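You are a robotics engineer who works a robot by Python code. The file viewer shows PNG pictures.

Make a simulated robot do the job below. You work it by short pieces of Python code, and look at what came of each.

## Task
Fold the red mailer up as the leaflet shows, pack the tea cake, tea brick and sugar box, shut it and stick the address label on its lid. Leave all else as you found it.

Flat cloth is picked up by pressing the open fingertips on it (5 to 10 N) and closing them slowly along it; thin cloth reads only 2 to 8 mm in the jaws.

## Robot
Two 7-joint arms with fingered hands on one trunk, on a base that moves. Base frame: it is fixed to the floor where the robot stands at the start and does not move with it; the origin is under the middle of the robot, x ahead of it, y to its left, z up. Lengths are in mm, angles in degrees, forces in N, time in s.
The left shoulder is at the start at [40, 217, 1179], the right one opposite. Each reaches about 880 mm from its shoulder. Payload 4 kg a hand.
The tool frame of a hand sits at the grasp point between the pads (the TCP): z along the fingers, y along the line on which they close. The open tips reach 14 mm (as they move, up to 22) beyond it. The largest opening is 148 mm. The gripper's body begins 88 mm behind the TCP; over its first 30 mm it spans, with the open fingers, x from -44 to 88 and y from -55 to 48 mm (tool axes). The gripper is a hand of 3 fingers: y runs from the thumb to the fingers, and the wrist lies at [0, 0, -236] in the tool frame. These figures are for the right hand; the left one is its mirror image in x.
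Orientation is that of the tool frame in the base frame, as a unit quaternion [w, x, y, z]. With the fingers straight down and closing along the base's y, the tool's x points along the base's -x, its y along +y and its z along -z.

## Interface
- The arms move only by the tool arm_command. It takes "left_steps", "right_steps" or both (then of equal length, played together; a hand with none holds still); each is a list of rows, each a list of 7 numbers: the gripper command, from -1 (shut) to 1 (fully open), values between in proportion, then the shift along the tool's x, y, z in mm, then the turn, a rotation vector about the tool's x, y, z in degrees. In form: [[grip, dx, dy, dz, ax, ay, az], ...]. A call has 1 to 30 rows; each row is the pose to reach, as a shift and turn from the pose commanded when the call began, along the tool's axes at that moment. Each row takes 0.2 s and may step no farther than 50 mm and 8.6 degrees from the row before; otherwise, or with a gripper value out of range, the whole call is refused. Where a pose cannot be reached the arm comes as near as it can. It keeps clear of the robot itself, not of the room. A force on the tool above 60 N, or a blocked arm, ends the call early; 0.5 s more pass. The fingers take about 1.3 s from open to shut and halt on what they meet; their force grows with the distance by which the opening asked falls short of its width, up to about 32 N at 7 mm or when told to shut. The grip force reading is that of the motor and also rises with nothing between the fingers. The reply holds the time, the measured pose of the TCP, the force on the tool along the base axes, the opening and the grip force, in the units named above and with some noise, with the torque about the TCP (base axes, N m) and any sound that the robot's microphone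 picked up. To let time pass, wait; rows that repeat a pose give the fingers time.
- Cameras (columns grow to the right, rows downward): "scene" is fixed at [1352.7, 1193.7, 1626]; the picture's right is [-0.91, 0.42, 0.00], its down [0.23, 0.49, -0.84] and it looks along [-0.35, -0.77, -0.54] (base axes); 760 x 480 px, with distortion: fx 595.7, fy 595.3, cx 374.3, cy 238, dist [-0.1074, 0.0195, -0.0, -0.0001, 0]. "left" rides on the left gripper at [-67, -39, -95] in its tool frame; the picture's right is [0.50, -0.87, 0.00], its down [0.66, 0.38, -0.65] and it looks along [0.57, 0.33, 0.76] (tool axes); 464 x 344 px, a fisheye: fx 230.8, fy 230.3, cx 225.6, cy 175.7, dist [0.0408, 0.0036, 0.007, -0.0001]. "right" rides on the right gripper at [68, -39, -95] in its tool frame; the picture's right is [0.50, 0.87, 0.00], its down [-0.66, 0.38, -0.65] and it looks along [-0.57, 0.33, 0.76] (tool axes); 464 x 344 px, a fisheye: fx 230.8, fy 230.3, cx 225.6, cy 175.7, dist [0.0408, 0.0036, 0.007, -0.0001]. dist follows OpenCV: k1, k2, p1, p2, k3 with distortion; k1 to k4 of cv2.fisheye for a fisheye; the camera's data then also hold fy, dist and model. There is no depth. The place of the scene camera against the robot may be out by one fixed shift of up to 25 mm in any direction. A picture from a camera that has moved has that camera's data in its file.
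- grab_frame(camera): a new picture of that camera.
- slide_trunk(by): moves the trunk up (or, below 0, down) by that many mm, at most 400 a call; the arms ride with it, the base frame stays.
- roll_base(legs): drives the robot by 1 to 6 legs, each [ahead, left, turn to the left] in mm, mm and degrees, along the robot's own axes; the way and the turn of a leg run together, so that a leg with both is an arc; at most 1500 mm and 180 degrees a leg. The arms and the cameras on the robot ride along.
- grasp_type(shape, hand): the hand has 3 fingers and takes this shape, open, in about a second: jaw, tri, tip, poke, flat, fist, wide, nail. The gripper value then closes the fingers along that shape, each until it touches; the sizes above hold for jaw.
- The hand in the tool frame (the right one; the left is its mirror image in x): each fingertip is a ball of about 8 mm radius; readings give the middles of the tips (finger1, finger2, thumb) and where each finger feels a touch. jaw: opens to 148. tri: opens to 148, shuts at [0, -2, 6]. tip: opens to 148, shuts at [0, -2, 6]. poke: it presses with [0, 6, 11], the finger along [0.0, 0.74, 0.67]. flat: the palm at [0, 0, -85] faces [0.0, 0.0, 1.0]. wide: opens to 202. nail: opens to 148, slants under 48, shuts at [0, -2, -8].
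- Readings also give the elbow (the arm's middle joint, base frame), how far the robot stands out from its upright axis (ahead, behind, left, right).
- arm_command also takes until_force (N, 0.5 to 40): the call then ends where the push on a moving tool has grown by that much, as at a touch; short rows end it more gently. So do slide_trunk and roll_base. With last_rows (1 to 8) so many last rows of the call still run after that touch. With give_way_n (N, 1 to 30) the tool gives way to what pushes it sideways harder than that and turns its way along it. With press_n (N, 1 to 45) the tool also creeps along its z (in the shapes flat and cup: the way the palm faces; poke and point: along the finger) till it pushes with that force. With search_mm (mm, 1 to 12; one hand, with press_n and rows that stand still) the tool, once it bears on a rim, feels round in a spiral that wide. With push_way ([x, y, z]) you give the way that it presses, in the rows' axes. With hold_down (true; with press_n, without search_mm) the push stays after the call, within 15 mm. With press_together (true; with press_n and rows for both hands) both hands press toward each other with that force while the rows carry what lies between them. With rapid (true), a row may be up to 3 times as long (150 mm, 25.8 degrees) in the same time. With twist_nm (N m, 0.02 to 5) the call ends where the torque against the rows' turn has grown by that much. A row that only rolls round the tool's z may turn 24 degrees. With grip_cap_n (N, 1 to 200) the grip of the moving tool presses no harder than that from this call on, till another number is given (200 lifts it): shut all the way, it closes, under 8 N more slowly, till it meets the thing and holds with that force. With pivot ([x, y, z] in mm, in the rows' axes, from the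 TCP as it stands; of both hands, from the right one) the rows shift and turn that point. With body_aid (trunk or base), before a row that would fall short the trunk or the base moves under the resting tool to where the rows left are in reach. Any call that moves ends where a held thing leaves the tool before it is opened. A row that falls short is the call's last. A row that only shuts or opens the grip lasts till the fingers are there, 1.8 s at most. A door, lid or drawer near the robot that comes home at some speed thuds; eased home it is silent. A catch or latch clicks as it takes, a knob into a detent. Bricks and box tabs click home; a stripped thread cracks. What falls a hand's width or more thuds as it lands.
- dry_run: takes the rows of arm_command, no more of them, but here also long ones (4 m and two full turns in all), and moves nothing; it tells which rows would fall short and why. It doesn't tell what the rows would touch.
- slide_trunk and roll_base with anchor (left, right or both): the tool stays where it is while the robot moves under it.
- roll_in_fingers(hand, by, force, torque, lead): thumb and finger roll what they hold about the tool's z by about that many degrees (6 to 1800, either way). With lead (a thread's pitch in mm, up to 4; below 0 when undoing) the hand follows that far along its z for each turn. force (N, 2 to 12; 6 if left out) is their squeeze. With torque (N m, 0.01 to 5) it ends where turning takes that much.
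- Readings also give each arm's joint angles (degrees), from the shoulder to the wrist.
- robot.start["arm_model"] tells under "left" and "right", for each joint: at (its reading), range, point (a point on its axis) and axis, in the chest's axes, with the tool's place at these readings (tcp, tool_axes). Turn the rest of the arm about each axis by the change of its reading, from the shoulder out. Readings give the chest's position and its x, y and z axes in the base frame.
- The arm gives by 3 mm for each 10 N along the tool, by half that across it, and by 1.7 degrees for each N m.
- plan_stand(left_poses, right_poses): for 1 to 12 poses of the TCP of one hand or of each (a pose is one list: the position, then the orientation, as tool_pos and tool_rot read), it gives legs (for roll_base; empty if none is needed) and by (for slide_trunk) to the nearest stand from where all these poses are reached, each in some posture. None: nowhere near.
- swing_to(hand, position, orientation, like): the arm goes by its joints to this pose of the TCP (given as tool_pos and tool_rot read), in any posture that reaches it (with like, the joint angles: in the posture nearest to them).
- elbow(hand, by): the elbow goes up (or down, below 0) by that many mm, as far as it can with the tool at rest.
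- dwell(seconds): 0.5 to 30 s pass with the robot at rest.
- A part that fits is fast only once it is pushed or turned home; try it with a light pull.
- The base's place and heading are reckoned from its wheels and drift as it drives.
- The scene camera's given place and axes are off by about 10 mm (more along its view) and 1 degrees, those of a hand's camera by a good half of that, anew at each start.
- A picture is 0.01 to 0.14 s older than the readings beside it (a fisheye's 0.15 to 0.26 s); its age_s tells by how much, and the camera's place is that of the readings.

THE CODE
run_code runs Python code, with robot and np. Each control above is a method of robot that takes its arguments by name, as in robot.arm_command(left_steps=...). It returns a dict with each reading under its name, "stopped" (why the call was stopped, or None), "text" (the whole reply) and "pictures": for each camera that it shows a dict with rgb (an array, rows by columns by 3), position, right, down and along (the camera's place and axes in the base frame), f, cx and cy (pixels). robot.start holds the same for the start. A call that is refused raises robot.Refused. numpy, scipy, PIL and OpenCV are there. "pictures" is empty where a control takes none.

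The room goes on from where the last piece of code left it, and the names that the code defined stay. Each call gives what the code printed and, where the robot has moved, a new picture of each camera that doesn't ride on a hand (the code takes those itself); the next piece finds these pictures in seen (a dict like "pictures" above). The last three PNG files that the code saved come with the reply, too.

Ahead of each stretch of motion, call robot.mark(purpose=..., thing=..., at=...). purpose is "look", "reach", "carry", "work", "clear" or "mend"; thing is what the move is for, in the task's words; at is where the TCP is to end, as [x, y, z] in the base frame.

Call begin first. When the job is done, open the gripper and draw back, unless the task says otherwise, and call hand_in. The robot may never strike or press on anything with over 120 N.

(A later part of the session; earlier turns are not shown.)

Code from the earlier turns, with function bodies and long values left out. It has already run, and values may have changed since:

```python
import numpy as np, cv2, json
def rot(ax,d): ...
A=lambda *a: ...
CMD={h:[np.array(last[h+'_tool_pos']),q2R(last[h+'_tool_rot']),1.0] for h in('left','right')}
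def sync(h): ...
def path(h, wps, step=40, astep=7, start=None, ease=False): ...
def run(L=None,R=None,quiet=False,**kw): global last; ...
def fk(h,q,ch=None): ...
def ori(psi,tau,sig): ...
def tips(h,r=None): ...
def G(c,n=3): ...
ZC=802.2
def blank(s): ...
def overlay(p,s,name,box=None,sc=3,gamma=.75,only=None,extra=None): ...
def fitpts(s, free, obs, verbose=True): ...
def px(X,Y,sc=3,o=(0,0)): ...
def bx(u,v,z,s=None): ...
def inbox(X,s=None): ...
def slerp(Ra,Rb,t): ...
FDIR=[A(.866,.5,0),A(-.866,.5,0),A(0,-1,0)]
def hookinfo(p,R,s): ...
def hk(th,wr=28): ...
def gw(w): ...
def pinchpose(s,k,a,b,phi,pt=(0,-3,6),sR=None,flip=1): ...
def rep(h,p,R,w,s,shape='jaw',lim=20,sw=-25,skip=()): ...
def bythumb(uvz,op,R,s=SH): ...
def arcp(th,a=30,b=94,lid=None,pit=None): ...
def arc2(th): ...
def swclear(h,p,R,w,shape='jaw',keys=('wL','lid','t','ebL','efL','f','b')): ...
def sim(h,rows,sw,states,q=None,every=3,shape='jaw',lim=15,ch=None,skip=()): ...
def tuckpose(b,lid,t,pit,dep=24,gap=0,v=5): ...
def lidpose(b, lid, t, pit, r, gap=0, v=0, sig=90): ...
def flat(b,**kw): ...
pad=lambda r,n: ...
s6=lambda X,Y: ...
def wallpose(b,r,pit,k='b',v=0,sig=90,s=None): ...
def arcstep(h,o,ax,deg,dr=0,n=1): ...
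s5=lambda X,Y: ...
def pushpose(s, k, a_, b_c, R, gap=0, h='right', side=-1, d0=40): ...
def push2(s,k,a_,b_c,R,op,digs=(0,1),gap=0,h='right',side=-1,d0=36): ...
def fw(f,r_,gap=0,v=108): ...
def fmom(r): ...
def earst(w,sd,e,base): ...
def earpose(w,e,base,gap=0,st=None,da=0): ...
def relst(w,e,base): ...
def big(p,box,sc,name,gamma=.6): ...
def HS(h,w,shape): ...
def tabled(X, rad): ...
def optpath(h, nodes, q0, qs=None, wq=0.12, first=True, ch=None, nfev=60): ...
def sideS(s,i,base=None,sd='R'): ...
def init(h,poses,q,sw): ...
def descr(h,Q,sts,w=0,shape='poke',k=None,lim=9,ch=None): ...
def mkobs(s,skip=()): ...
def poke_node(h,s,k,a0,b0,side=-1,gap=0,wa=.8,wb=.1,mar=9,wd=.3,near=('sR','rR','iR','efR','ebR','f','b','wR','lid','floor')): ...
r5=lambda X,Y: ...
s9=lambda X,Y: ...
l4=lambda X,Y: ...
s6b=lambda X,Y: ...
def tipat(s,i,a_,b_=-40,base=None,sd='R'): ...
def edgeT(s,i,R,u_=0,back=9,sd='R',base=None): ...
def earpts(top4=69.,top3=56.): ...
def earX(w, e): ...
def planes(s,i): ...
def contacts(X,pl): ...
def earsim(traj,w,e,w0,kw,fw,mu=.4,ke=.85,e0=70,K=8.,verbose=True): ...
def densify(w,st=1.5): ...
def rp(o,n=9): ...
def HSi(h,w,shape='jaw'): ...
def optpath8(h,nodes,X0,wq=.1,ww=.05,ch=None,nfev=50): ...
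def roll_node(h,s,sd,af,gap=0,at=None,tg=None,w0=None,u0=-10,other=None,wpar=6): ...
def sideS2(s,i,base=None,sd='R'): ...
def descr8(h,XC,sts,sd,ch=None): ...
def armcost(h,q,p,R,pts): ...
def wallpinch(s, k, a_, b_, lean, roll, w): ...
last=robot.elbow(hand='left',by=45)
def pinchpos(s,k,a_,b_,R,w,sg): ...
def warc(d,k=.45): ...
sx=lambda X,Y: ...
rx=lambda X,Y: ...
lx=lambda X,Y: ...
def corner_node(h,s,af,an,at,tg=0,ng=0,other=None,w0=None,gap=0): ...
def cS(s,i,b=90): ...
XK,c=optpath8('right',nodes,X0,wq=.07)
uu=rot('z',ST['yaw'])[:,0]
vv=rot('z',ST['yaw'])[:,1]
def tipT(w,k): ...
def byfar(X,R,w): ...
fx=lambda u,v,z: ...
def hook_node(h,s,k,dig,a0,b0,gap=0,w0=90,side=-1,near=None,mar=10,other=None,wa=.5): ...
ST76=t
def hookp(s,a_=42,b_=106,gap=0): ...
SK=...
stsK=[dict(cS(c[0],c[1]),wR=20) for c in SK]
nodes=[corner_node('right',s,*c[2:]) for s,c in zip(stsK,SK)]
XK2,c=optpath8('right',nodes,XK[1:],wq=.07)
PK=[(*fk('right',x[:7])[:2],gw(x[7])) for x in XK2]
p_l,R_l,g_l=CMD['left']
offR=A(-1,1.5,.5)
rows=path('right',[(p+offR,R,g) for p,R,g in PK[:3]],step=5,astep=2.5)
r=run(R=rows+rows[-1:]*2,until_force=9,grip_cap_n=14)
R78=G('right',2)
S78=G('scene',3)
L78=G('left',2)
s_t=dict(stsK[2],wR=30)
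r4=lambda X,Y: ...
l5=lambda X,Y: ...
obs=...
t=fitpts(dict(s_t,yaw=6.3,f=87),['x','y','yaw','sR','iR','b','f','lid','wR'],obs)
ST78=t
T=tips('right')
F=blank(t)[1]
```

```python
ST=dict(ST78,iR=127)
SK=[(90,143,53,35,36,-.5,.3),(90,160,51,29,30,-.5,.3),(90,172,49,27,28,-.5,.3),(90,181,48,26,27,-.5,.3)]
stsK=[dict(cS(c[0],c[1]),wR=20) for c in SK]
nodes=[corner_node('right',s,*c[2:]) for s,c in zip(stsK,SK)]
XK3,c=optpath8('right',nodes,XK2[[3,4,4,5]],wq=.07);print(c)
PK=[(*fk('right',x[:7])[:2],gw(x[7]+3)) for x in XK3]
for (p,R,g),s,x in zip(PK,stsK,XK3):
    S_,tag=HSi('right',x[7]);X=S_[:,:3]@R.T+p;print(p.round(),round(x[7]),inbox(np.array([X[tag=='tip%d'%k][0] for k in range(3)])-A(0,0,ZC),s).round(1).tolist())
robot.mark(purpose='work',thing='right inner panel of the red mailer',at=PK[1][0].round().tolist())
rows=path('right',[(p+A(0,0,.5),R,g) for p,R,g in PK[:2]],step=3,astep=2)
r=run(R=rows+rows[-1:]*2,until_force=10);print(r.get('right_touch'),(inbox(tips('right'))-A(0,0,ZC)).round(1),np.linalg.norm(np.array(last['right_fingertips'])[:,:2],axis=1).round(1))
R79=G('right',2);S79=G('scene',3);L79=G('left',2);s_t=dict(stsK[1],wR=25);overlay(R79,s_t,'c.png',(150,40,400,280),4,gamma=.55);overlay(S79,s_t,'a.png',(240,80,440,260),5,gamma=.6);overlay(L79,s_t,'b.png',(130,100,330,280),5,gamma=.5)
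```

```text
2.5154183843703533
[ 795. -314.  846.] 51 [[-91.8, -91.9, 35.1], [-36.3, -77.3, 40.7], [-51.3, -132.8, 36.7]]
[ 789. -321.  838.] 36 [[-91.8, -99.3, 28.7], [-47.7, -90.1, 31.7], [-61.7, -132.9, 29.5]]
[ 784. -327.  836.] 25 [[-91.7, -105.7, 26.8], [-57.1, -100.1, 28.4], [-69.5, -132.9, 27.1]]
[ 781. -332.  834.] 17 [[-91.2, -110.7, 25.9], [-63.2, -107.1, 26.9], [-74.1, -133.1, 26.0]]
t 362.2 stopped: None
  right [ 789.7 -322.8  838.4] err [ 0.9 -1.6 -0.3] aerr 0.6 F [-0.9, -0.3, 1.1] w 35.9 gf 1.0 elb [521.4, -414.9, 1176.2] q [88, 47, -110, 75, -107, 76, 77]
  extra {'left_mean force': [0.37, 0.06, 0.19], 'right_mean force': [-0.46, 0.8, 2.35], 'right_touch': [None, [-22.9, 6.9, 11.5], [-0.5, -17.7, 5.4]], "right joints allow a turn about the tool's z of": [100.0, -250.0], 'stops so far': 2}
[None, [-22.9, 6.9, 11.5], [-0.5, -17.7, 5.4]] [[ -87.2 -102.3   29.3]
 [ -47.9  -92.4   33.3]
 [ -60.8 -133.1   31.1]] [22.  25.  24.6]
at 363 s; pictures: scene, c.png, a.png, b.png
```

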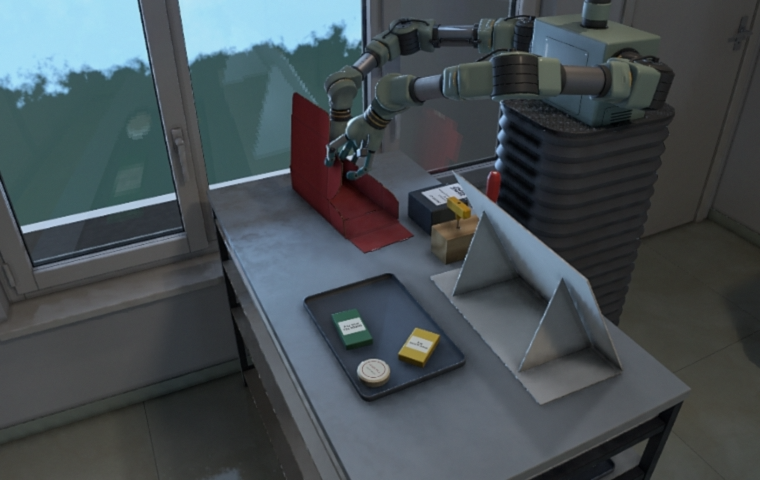

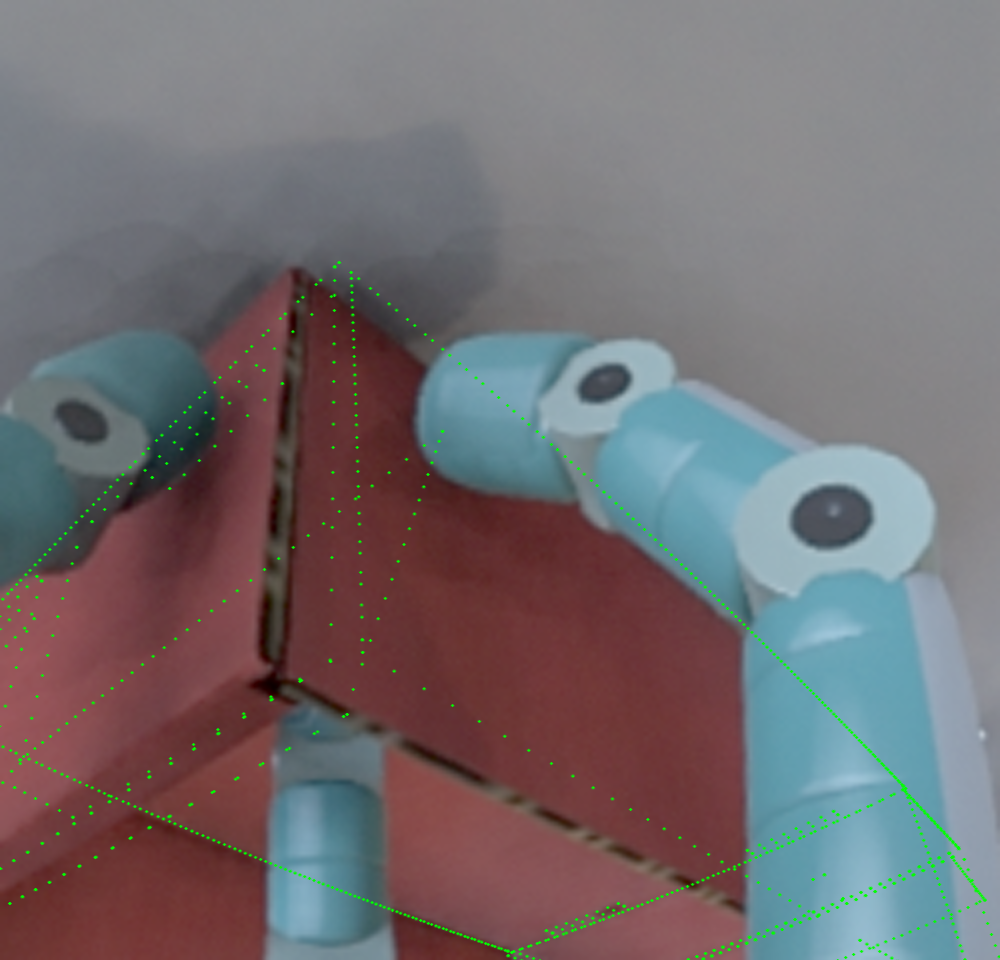

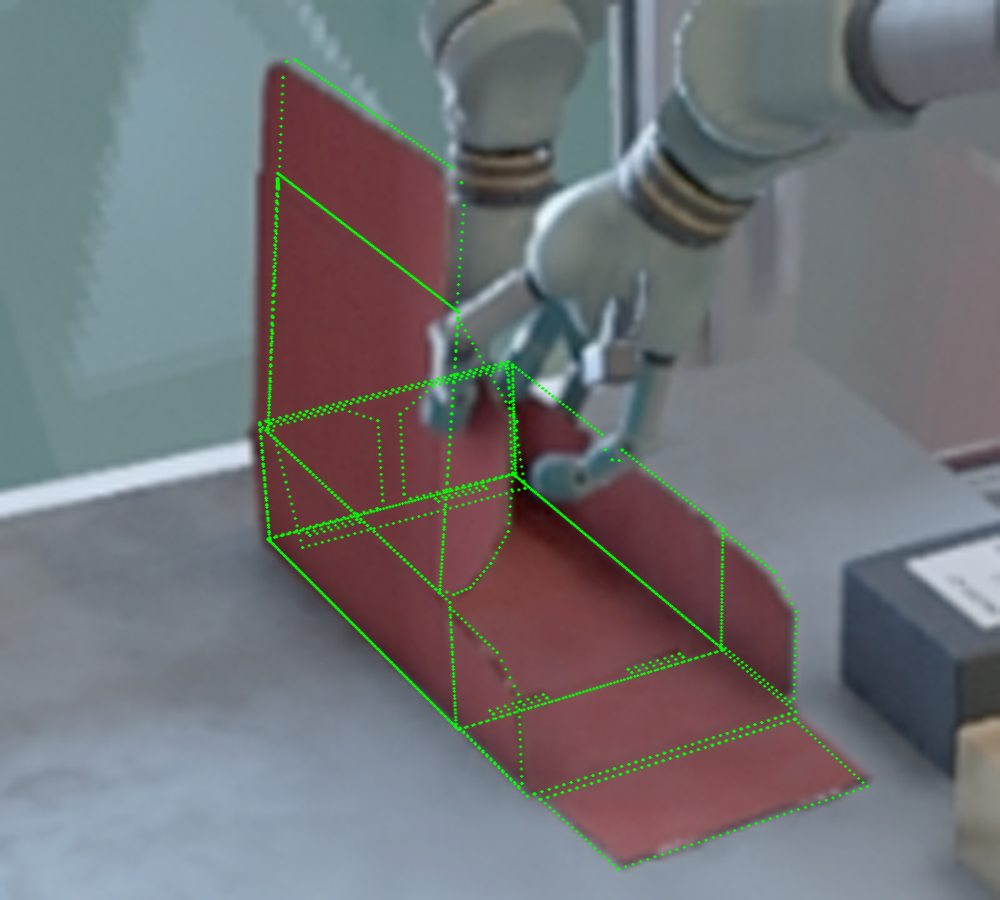

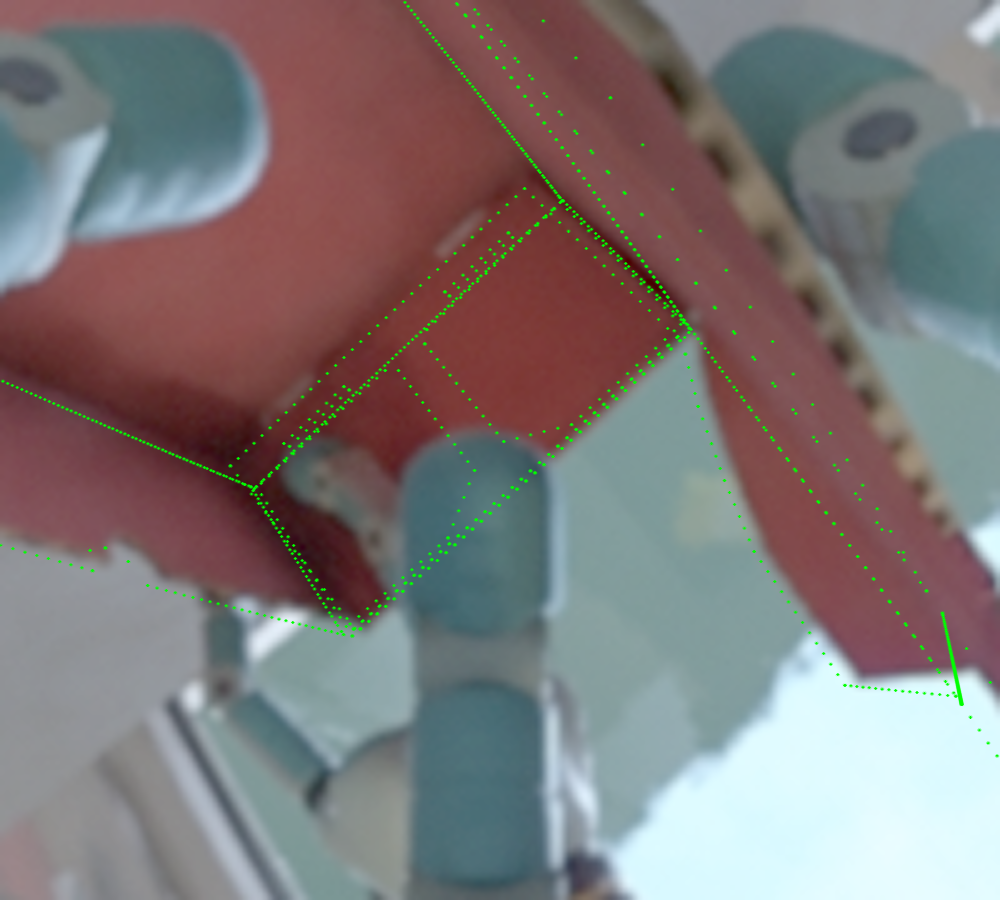

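```python
robot.mark(purpose='work',thing='right inner panel of the red mailer',at=PK[3][0].round().tolist())
rows=path('right',[(PK[2][0]+A(0,1,.5),PK[2][1],gw(27)),(PK[3][0]+A(0,1,.5),PK[3][1],gw(17))],step=2,astep=2)
r=run(R=rows+rows[-1:]*3,until_force=12);print(r.get('right_touch'),(inbox(tips('right'))-A(0,0,ZC)).round(1),np.linalg.norm(np.array(last['right_fingertips'])[:,:2],axis=1).round(1));print(r['text'][-600:])
R80=G('right',2);S80=G('scene',3);L80=G('left',2);s_t=dict(stsK[3],wR=25);overlay(R80,s_t,'c.png',(150,40,400,280),4,gamma=.55);overlay(S80,s_t,'a.png',(240,80,440,260),5,gamma=.6);big(L80,(130,100,330,280),5,'b.png',.45)
```

```text
t 364.8 stopped: None
  right [ 783.2 -330.   837.3] err [2.4 0.6 2.3] aerr 0.9 F [0.6, 1.7, 4.3] w 32.7 gf 14.1 elb [520.8, -418.2, 1178.1] q [88, 48, -110, 74, -107, 77, 80]
  extra {'left_mean force': [0.2, -0.59, -0.04], 'left_touch': [None, None, [1.7, -27.4, 4.1]], 'right_mean force': [0.33, 2.02, 5.2], 'right_touch': [[9.4, 7.1, 2.8], [-14.0, 6.5, 10.9], [-0.8, -16.9, 3.9]], "right joints allow a turn about the tool's z of": [90.0, -250.0], 'stops so far': 2}
[[9.4, 7.1, 2.8], [-14.0, 6.5, 10.9], [-0.8, -16.9, 3.9]] [[ -88.5 -110.9   32. ]
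 [ -61.1 -101.6   33.5]
 [ -70.9 -136.9   30.7]] [15.5 19.  21.4]
ht_shape: jaw
right_fingertips: [[14.0, 6.7, 2.5], [-14.4, 12.4, 2.5], [0.0, -21.4, 4.1]]
right_touch: [[9.4, 7.1, 2.8], [-14.0, 6.5, 10.9], [-0.8, -16.9, 3.9]]
right_joint angles: [87.6, 47.8, -110.3, 74.4, -107.2, 77.0, 79.7]
right_elbow: [520.8, -418.2, 1178.1]
right joints allow a turn about the tool's z of: [90.0, -250.0]
trunk travel left (down, up): [-369.0, 137.0]
robot x, y, heading: [222.1, 58.4, -1.0]
stands out: [708.0, 276.0, 283.0, 542.0]
chest position: [228.2, 54.8, 1198.5]
chest axes: [[0.9998, -0.0173, -0.0047], [0.0173, 0.9998, 0.001], [0.0047, -0.0011, 1.0]]
stops so far: 2
at 365 s; pictures: scene, c.png, a.png, b.png
```

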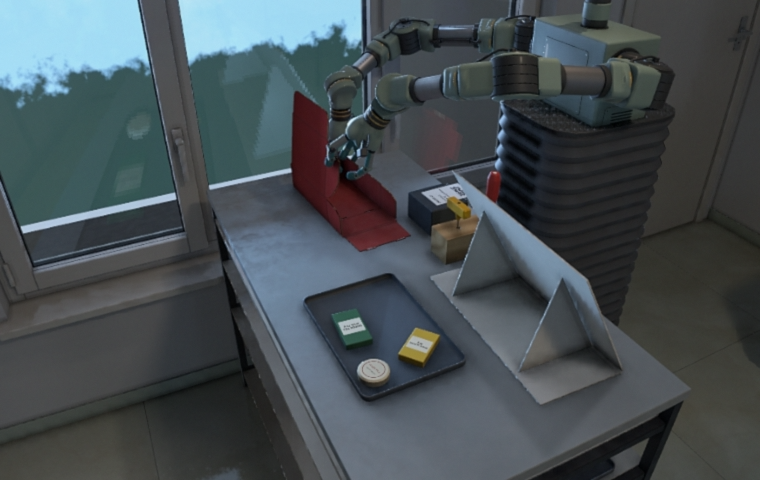

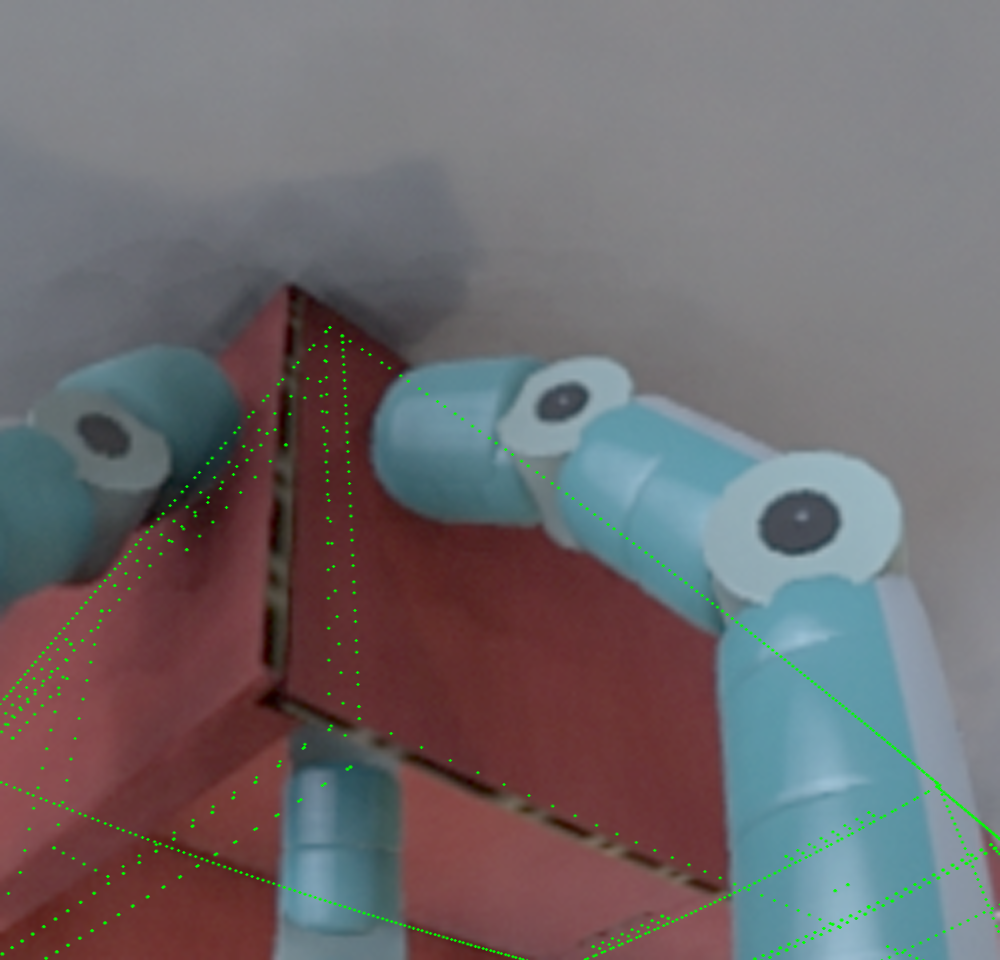

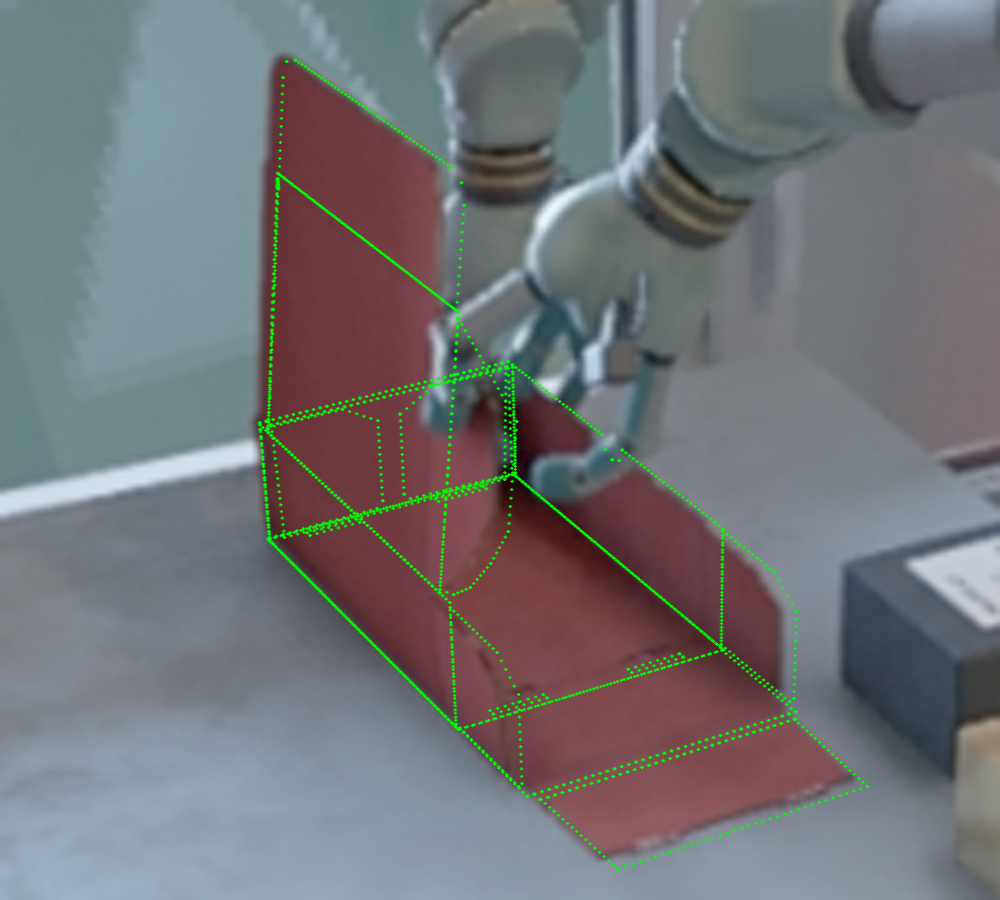

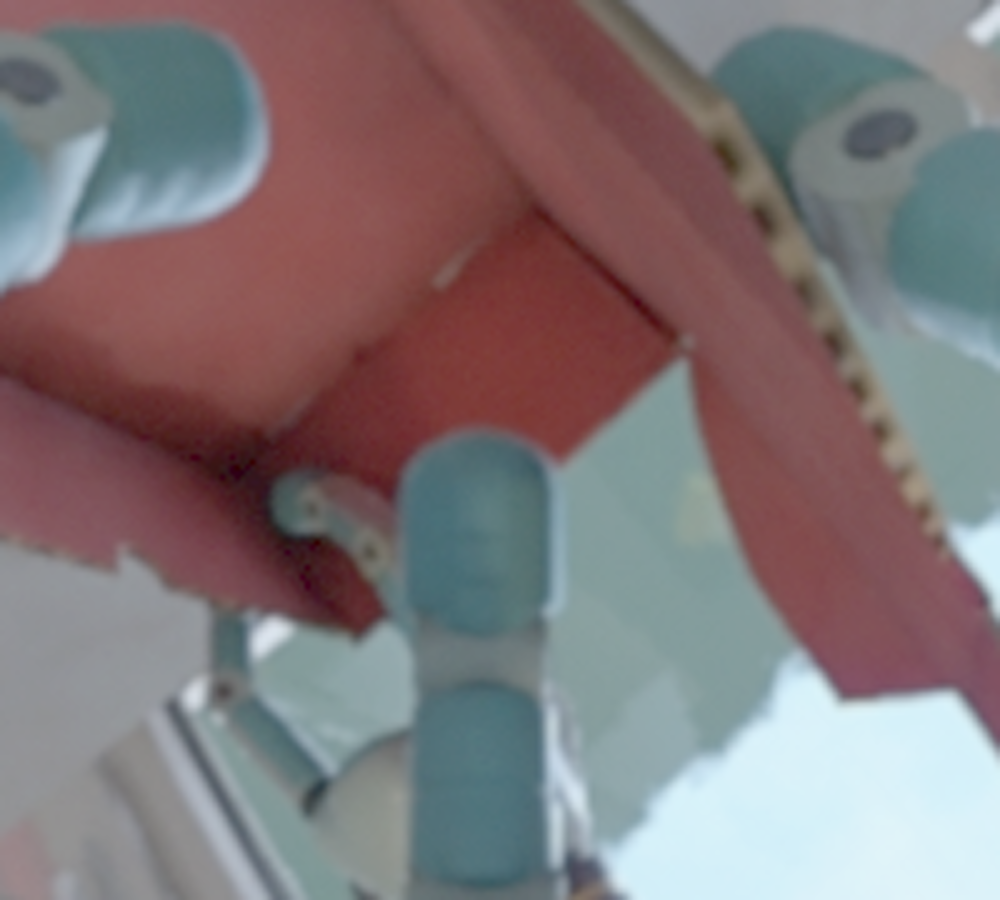

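```python
sync('right');p_r,R_r,g_r=CMD['right']
robot.mark(purpose='work',thing='right inner panel of the red mailer',at=p_r.round().tolist())
r=run(R=[(p_r+A(0,0,0),R_r,gw(10))]+[(p_r,R_r,gw(6))]*4,grip_cap_n=200);print(r.get('right_touch'),(inbox(tips('right'))-A(0,0,ZC)).round(1),np.linalg.norm(np.array(last['right_fingertips'])[:,:2],axis=1).round(1));print([l for l in r['text'].split('\n') if 'sound' in l or 'click' in l])
R81=G('right',2);L81=G('left',2);big(R81,(150,40,400,280),4,'c.png',.55);big(L81,(130,100,330,280),5,'b.png',.45)
```

```text
t 366.2 stopped: None
  right [ 781.7 -332.1  836.5] err [-1.5 -2.1 -0.8] aerr 0.3 F [-1.1, 0.7, 5.5] w 31.7 gf 32.5 elb [517.7, -418.4, 1178.7] q [88, 48, -110, 74, -107, 77, 80]
  extra {'left_mean force': [0.19, -0.1, 0.11], 'right_mean force': [-0.53, 1.41, 4.96], 'right_touch': [[8.0, 5.8, 4.4], [-11.5, 6.0, 11.1], [-0.5, -17.0, 3.1]], "right joints allow a turn about the tool's z of": [90.0, -250.0], 'stops so far': 2}
[[8.0, 5.8, 4.4], [-11.5, 6.0, 11.1], [-0.5, -17.0, 3.1]] [[ -89.4 -111.9   31.4]
 [ -65.6 -105.4   32.6]
 [ -72.  -139.2   30. ]] [15.1 15.8 21.8]
[]
at 366 s; pictures: scene, c.png, b.png
```

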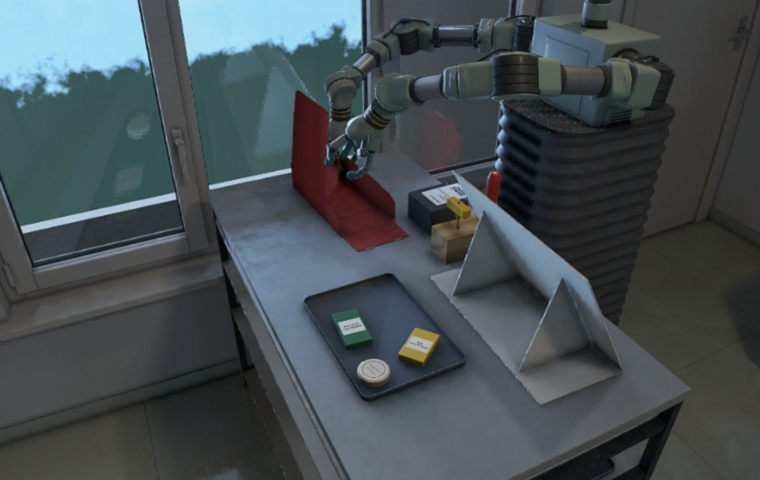

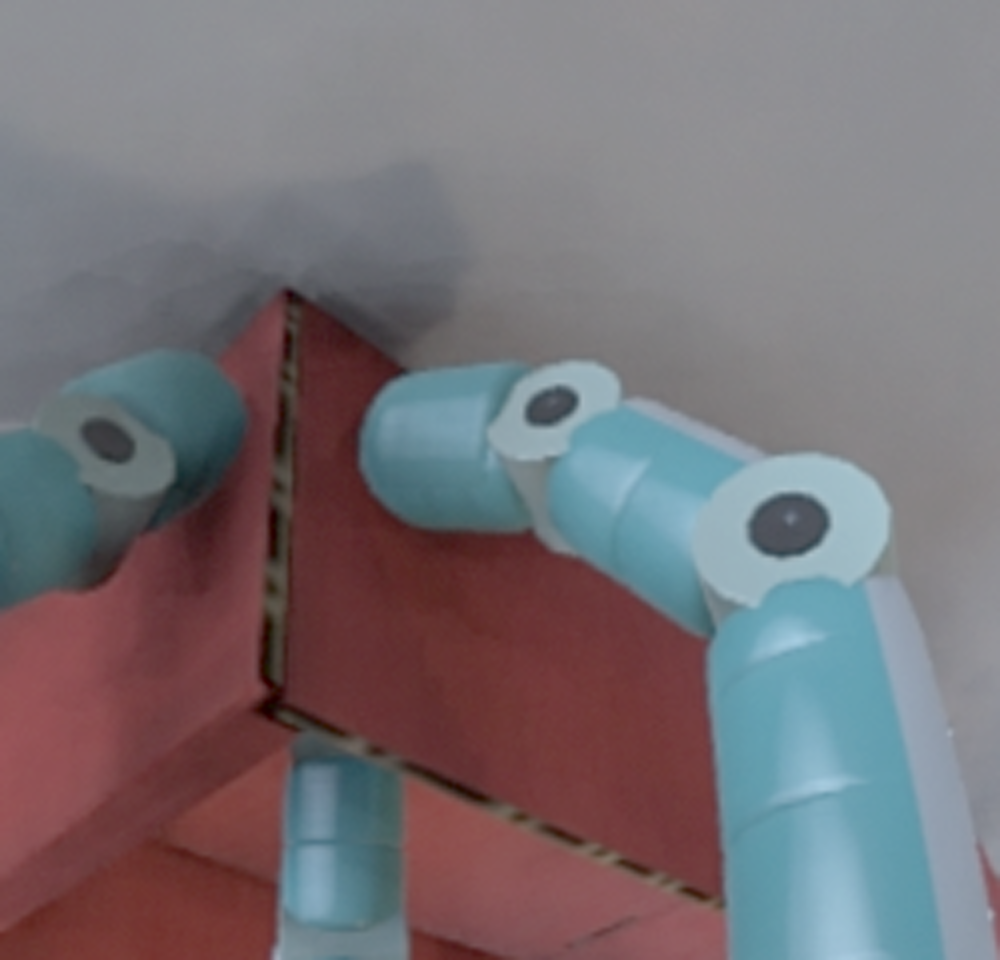

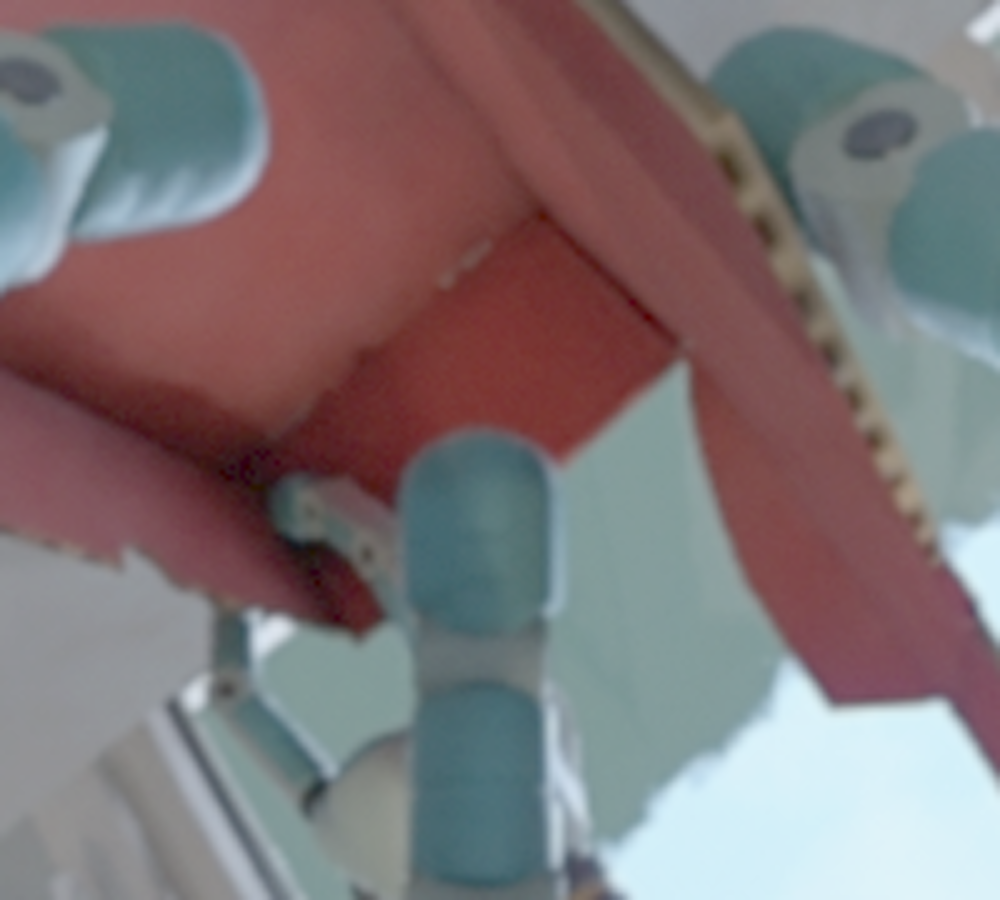

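```python
L81=G('left',6);S81=G('scene',4);R81=G('right',4);big(L81,(160,120,290,240),8,'b.png',.4);big(R81,(130,180,380,344),4,'c.png',.5);big(S81,(250,90,420,260),6,'a.png',.55);print(r['text'])
```

```text
clock: 366.2
left_tool_pos: [877.5, -67.2, 978.6]
left_tool_rot: [0.009, 0.692, -0.656, 0.301]
left_wrist_force: [0.5, -0.2, -0.5]
left_mean force: [0.19, -0.1, 0.11]
left_wrist_torque: [-0.02, -0.02, 0.0]
left_width: 50.5
left_gripper_force: 0.0
left_shape: jaw
left_fingertips: [[-29.6, 16.3, 5.6], [30.0, 16.9, 6.0], [0.5, -33.6, 6.3]]
left_joint angles: [100.9, 2.4, -115.4, 69.3, -97.5, 44.3, 63.4]
left_elbow: [627.1, 253.1, 1254.7]
right_tool_pos: [781.7, -332.1, 836.5]
right_tool_rot: [0.023, -0.12, 0.992, 0.01]
right_wrist_force: [-1.1, 0.7, 5.5]
right_mean force: [-0.53, 1.41, 4.96]
right_wrist_torque: [0.2, -0.16, 0.24]
right_width: 31.7
right_gripper_force: 32.5
right_shape: jaw
right_fingertips: [[13.0, 7.6, 2.4], [-11.5, 10.8, 2.4], [-0.5, -21.8, 4.0]]
right_touch: [[8.0, 5.8, 4.4], [-11.5, 6.0, 11.1], [-0.5, -17.0, 3.1]]
right_joint angles: [87.6, 47.9, -110.3, 74.4, -107.1, 76.9, 79.6]
right_elbow: [517.7, -418.4, 1178.7]
right joints allow a turn about the tool's z of: [90.0, -250.0]
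trunk travel left (down, up): [-369.0, 137.0]
robot x, y, heading: [222.1, 58.4, -1.0]
stands out: [708.0, 276.0, 282.0, 543.0]
chest position: [228.4, 54.6, 1197.1]
chest axes: [[0.9998, -0.0174, -0.0046], [0.0174, 0.9998, 0.0013], [0.0046, -0.0014, 1.0]]
stops so far: 2
at 366 s; pictures: b.png, c.png, a.png
```

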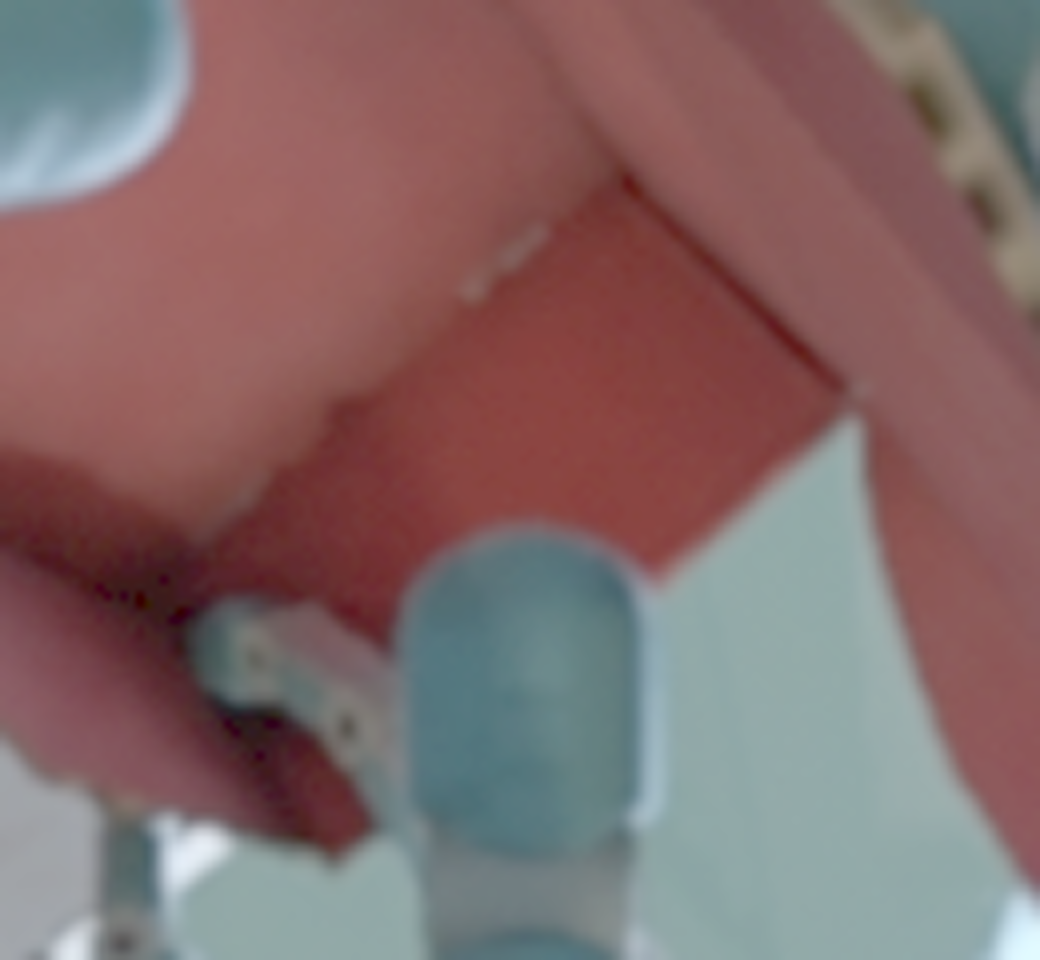

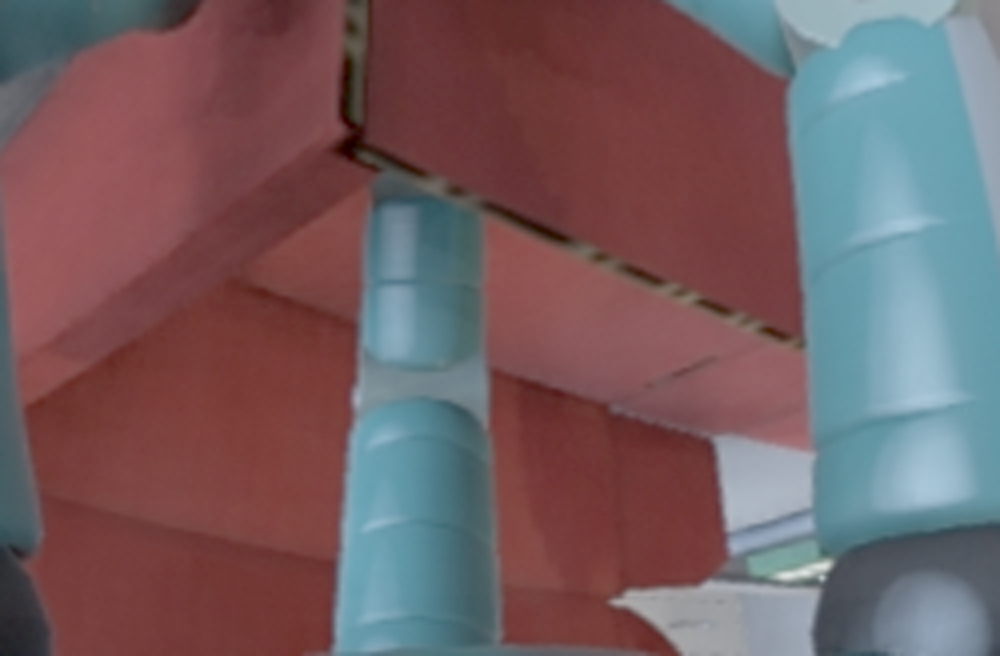

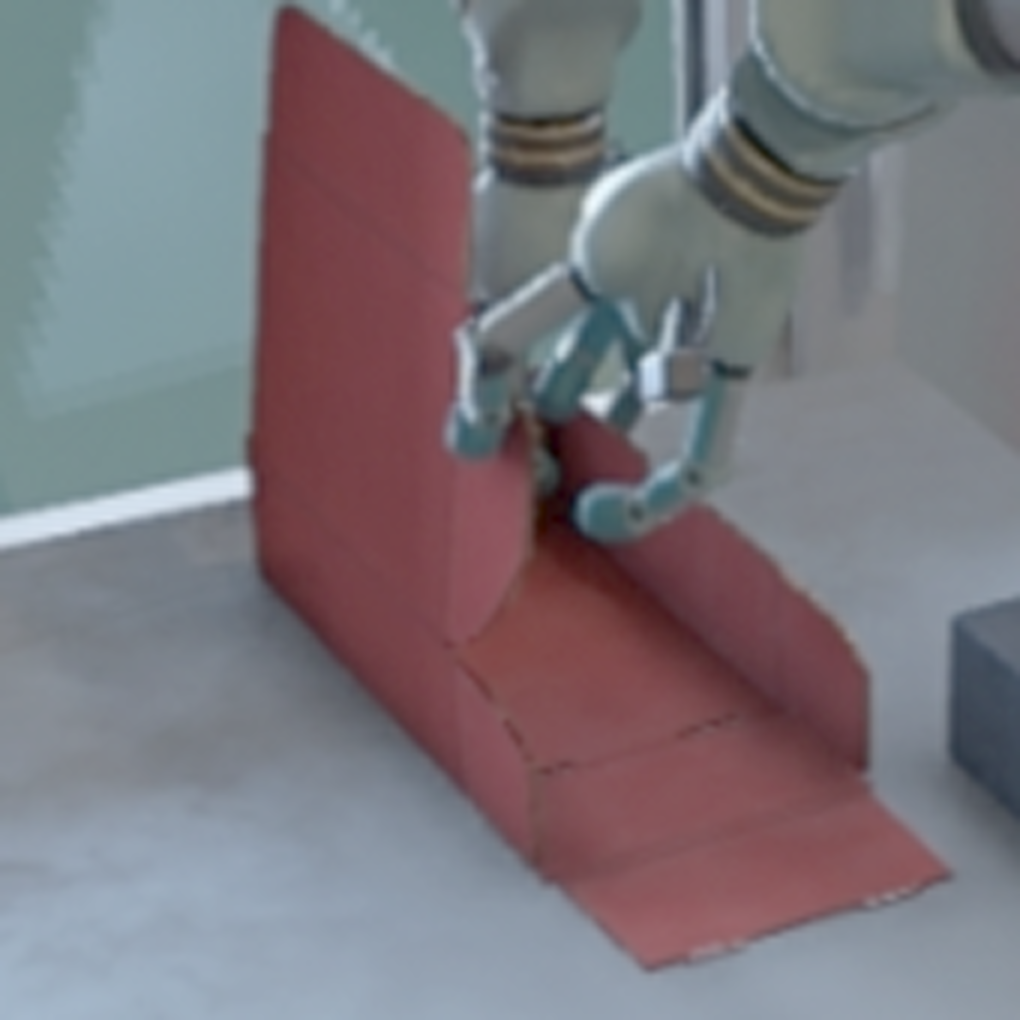

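```python
l8=lambda X,Y:px(X,Y,8,(160,120));r4=lambda X,Y:px(X,Y,4,(130,180));r4b=lambda X,Y:px(X,Y,4,(150,40))
obs=[(S81,'iL',1,sx(955,874)),(S81,'iL',2,sx(648,969)),(S81,'t',1,sx(280,15)),(S81,'efL',3,sx(870,672)),(S81,'floor',3,sx(260,570)),(S81,'lid',3,sx(450,648)),(S81,'ebL',1,sx(545,882)),
(R81,'floor',0,r4b(290,290)),(R81,'sR',1,r4(352,125)),(R81,'floor',2,r4(612,408)),(R81,'lid',3,r4(612,602)),
(L81,'iR',2,l8(622,178)),(L81,'iR',3,l8(850,398)),(L81,'iR',0,l8(335,855)),(L81,'iR',('e',1),l8(400,375)),(L81,'iR',('e',1),l8(300,455))]
t=fitpts(dict(s_t,iR=168,yaw=4),['x','y','yaw','sR','iR','b','f','lid'],obs);ST81=t
T=tips('right');print((inbox(T,t)-A(0,0,ZC)).round(1));F=blank(t)[1]
for k,j in(('f',0),('iR',1),('sR',2),('f',1)): o,a,b,n=F[k];print(k,j,((T[j]-o)@np.array([a,b,n]).T).round(1))
overlay(L81,t,'b.png',(160,120,290,240),8,gamma=.4);overlay(R81,t,'c.png',(130,100,380,344),4,gamma=.5)
```

```text
{'x': 845.4, 'y': -218.8, 'yaw': 4.7, 'sR': 90.2, 'iR': 162.9, 'b': 90.7, 'f': 92.4, 'lid': 6.7} res [ 0.   0.4  0.7  0.3  0.   1.3 -0.2 -0.6 -0.7  0.6  0.1 -1.6 -1.1 -1.8  0.7 -0.4 -0.3  1.8  0.1 -0.7 -0.4 -2.2 -0.9  0.  -0.4  1.3  0.5  0.2  0.2
 -0.9]
[[ -86.7 -102.2   31.4]
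 [ -63.1  -95.2   32.6]
 [ -68.7 -129.1   30. ]]
f 0 [  31.1 -102.2   -7. ]
iR 1 [ 47.6 -63.1  -8.1]
sR 2 [ 30.  -68.7  -6.2]
f 1 [ 33.3 -95.2  16.5]
at 366 s; pictures: b.png, c.png
```

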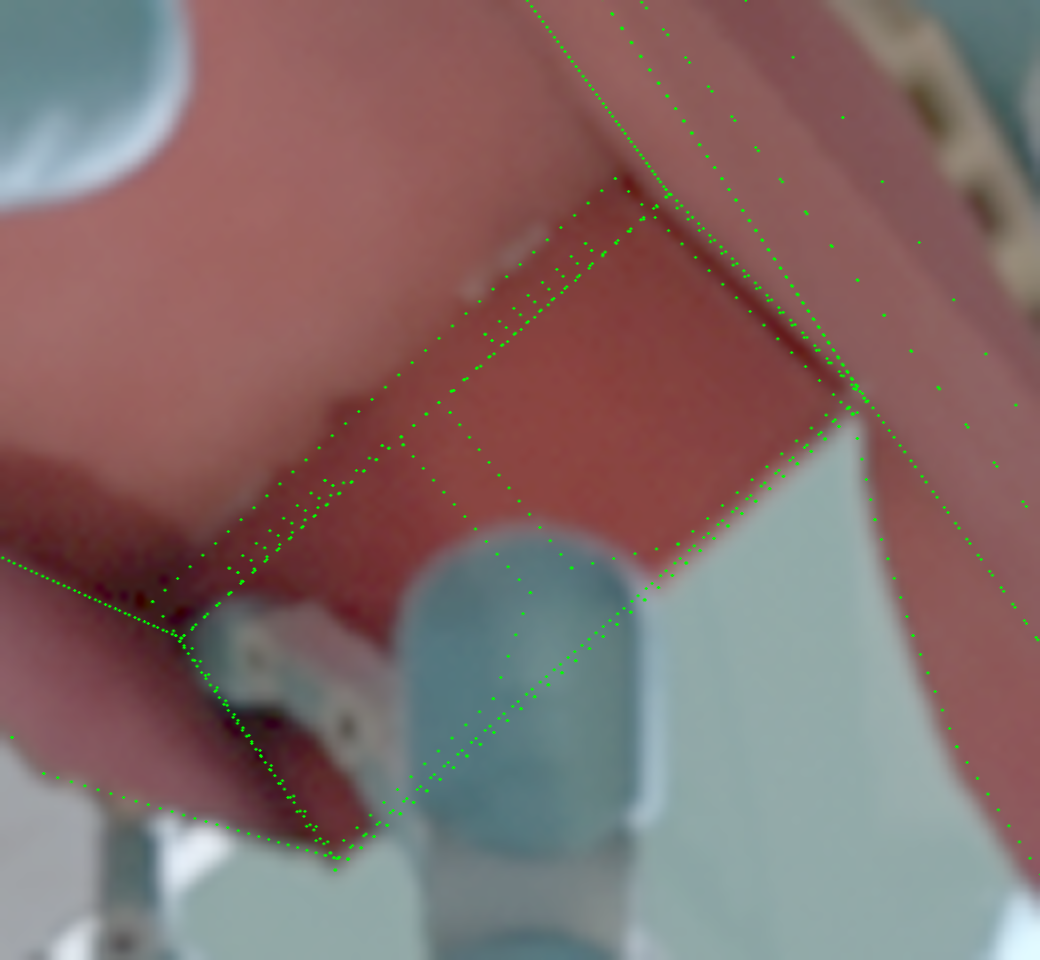

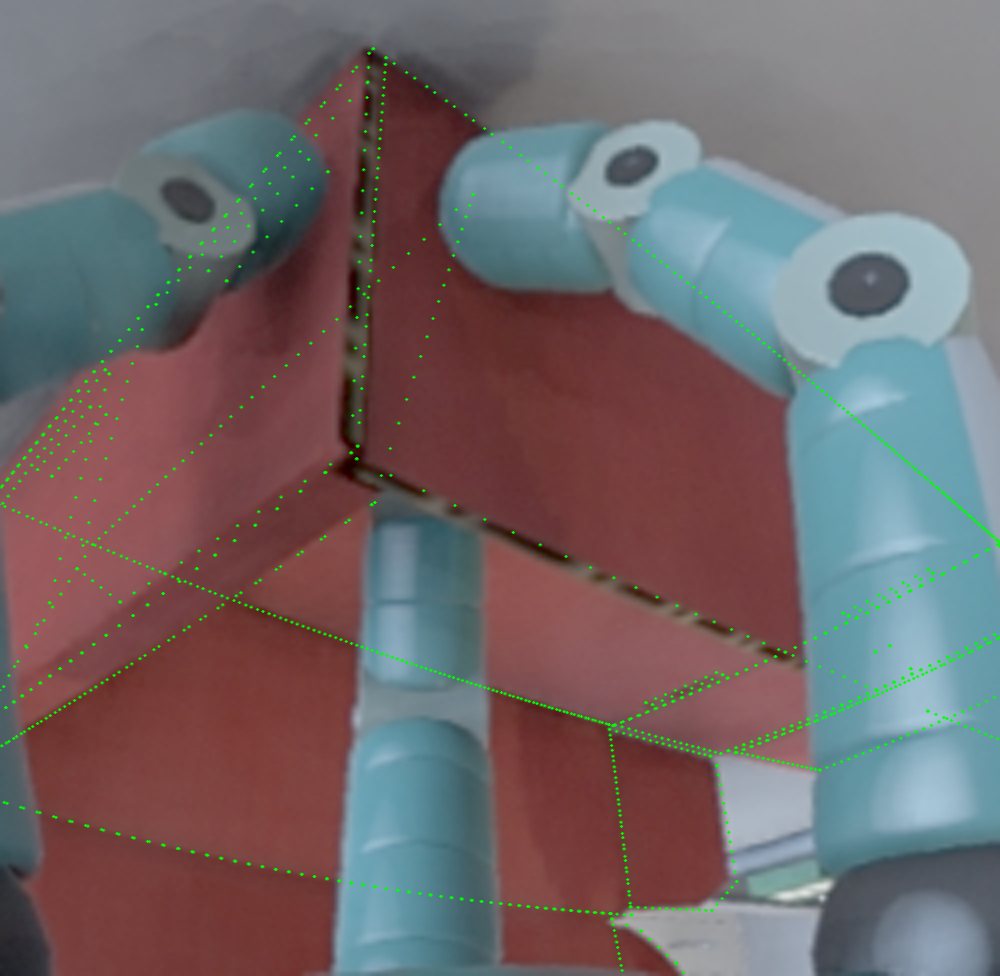

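```python
ST=dict(ST81);uu=rot('z',ST['yaw'])[:,0];vv=rot('z',ST['yaw'])[:,1]
sync('right');p_r,R_r,_=CMD['right'];Rb=rot('z',-ST['yaw'])@R_r;print('yaw of hand',np.degrees(np.arctan2(-Rb[0,1],Rb[1,1])),inbox(p_r)-A(0,0,ZC))
for th in(28,-28):
    R=rot('z',ST['yaw'])@ori(0,1,th);print(th,[(inbox(p_r+R@(FDIR[k]*22))-inbox(p_r)).round().tolist() for k in range(3)])
```

```text
yaw of hand 9.100077747299196 [ -72.8 -107.7   34.3]
28 [[-22.0, 1.0, -0.0], [12.0, 19.0, 0.0], [10.0, -19.0, 0.0]]
-28 [[-12.0, 19.0, -0.0], [22.0, 1.0, 0.0], [-10.0, -19.0, -0.0]]
at 366 s; pictures: none, as the robot has not moved
```

```python
Rn=rot('z',ST['yaw'])@ori(0,1,28);pn=bx(-65.5,-109,ZC+22)
robot.mark(purpose='work',thing='right inner panel of the red mailer',at=pn.round().tolist())
rows=path('right',[(p_r+A(0,0,1)+uu*2,R_r,gw(37),3),(bx(-68,-108,ZC+30),slerp(R_r,Rn,.5),gw(39)),(pn,Rn,gw(41))],step=4,astep=4,start=(p_r,R_r,gw(30)))
r=run(R=rows+rows[-1:]*2);print(r.get('right_touch'),(inbox(tips('right'))-A(0,0,ZC)).round(1),r['right_wrist_torque'])
R82=G('right',2);L82=G('left',3);overlay(R82,ST,'c.png',(110,60,380,320),4,gamma=.5);overlay(L82,ST,'b.png',(160,120,290,240),8,gamma=.4)
```

```text
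t 369.2 stopped: None
  right [ 789.2 -332.3  822.6] err [ 0.1  0.5 -1.6] aerr 0.6 F [-0.3, -1.0, 1.4] w 41.0 gf 0.0 elb [533.1, -401.9, 1168.3] q [87, 45, -112, 70, -106, 77, 59]
  extra {'left_mean force': [-0.08, 0.01, -0.05], 'right_mean force': [-0.2, 0.14, 1.86], 'right_touch': [[8.9, 5.7, 1.7], [-15.0, 5.2, 5.7], [-3.5, -19.7, 3.8]], "right joints allow a turn about the tool's z of": [120.0, -230.0], 'stops so far': 2}
[[8.9, 5.7, 1.7], [-15.0, 5.2, 5.7], [-3.5, -19.7, 3.8]] [[ -83.2 -106.5   17.6]
 [ -55.7  -90.4   19.1]
 [ -53.3 -131.9   16.8]] [0.02, -0.02, -0.02]
at 369 s; pictures: scene, c.png, b.png
```

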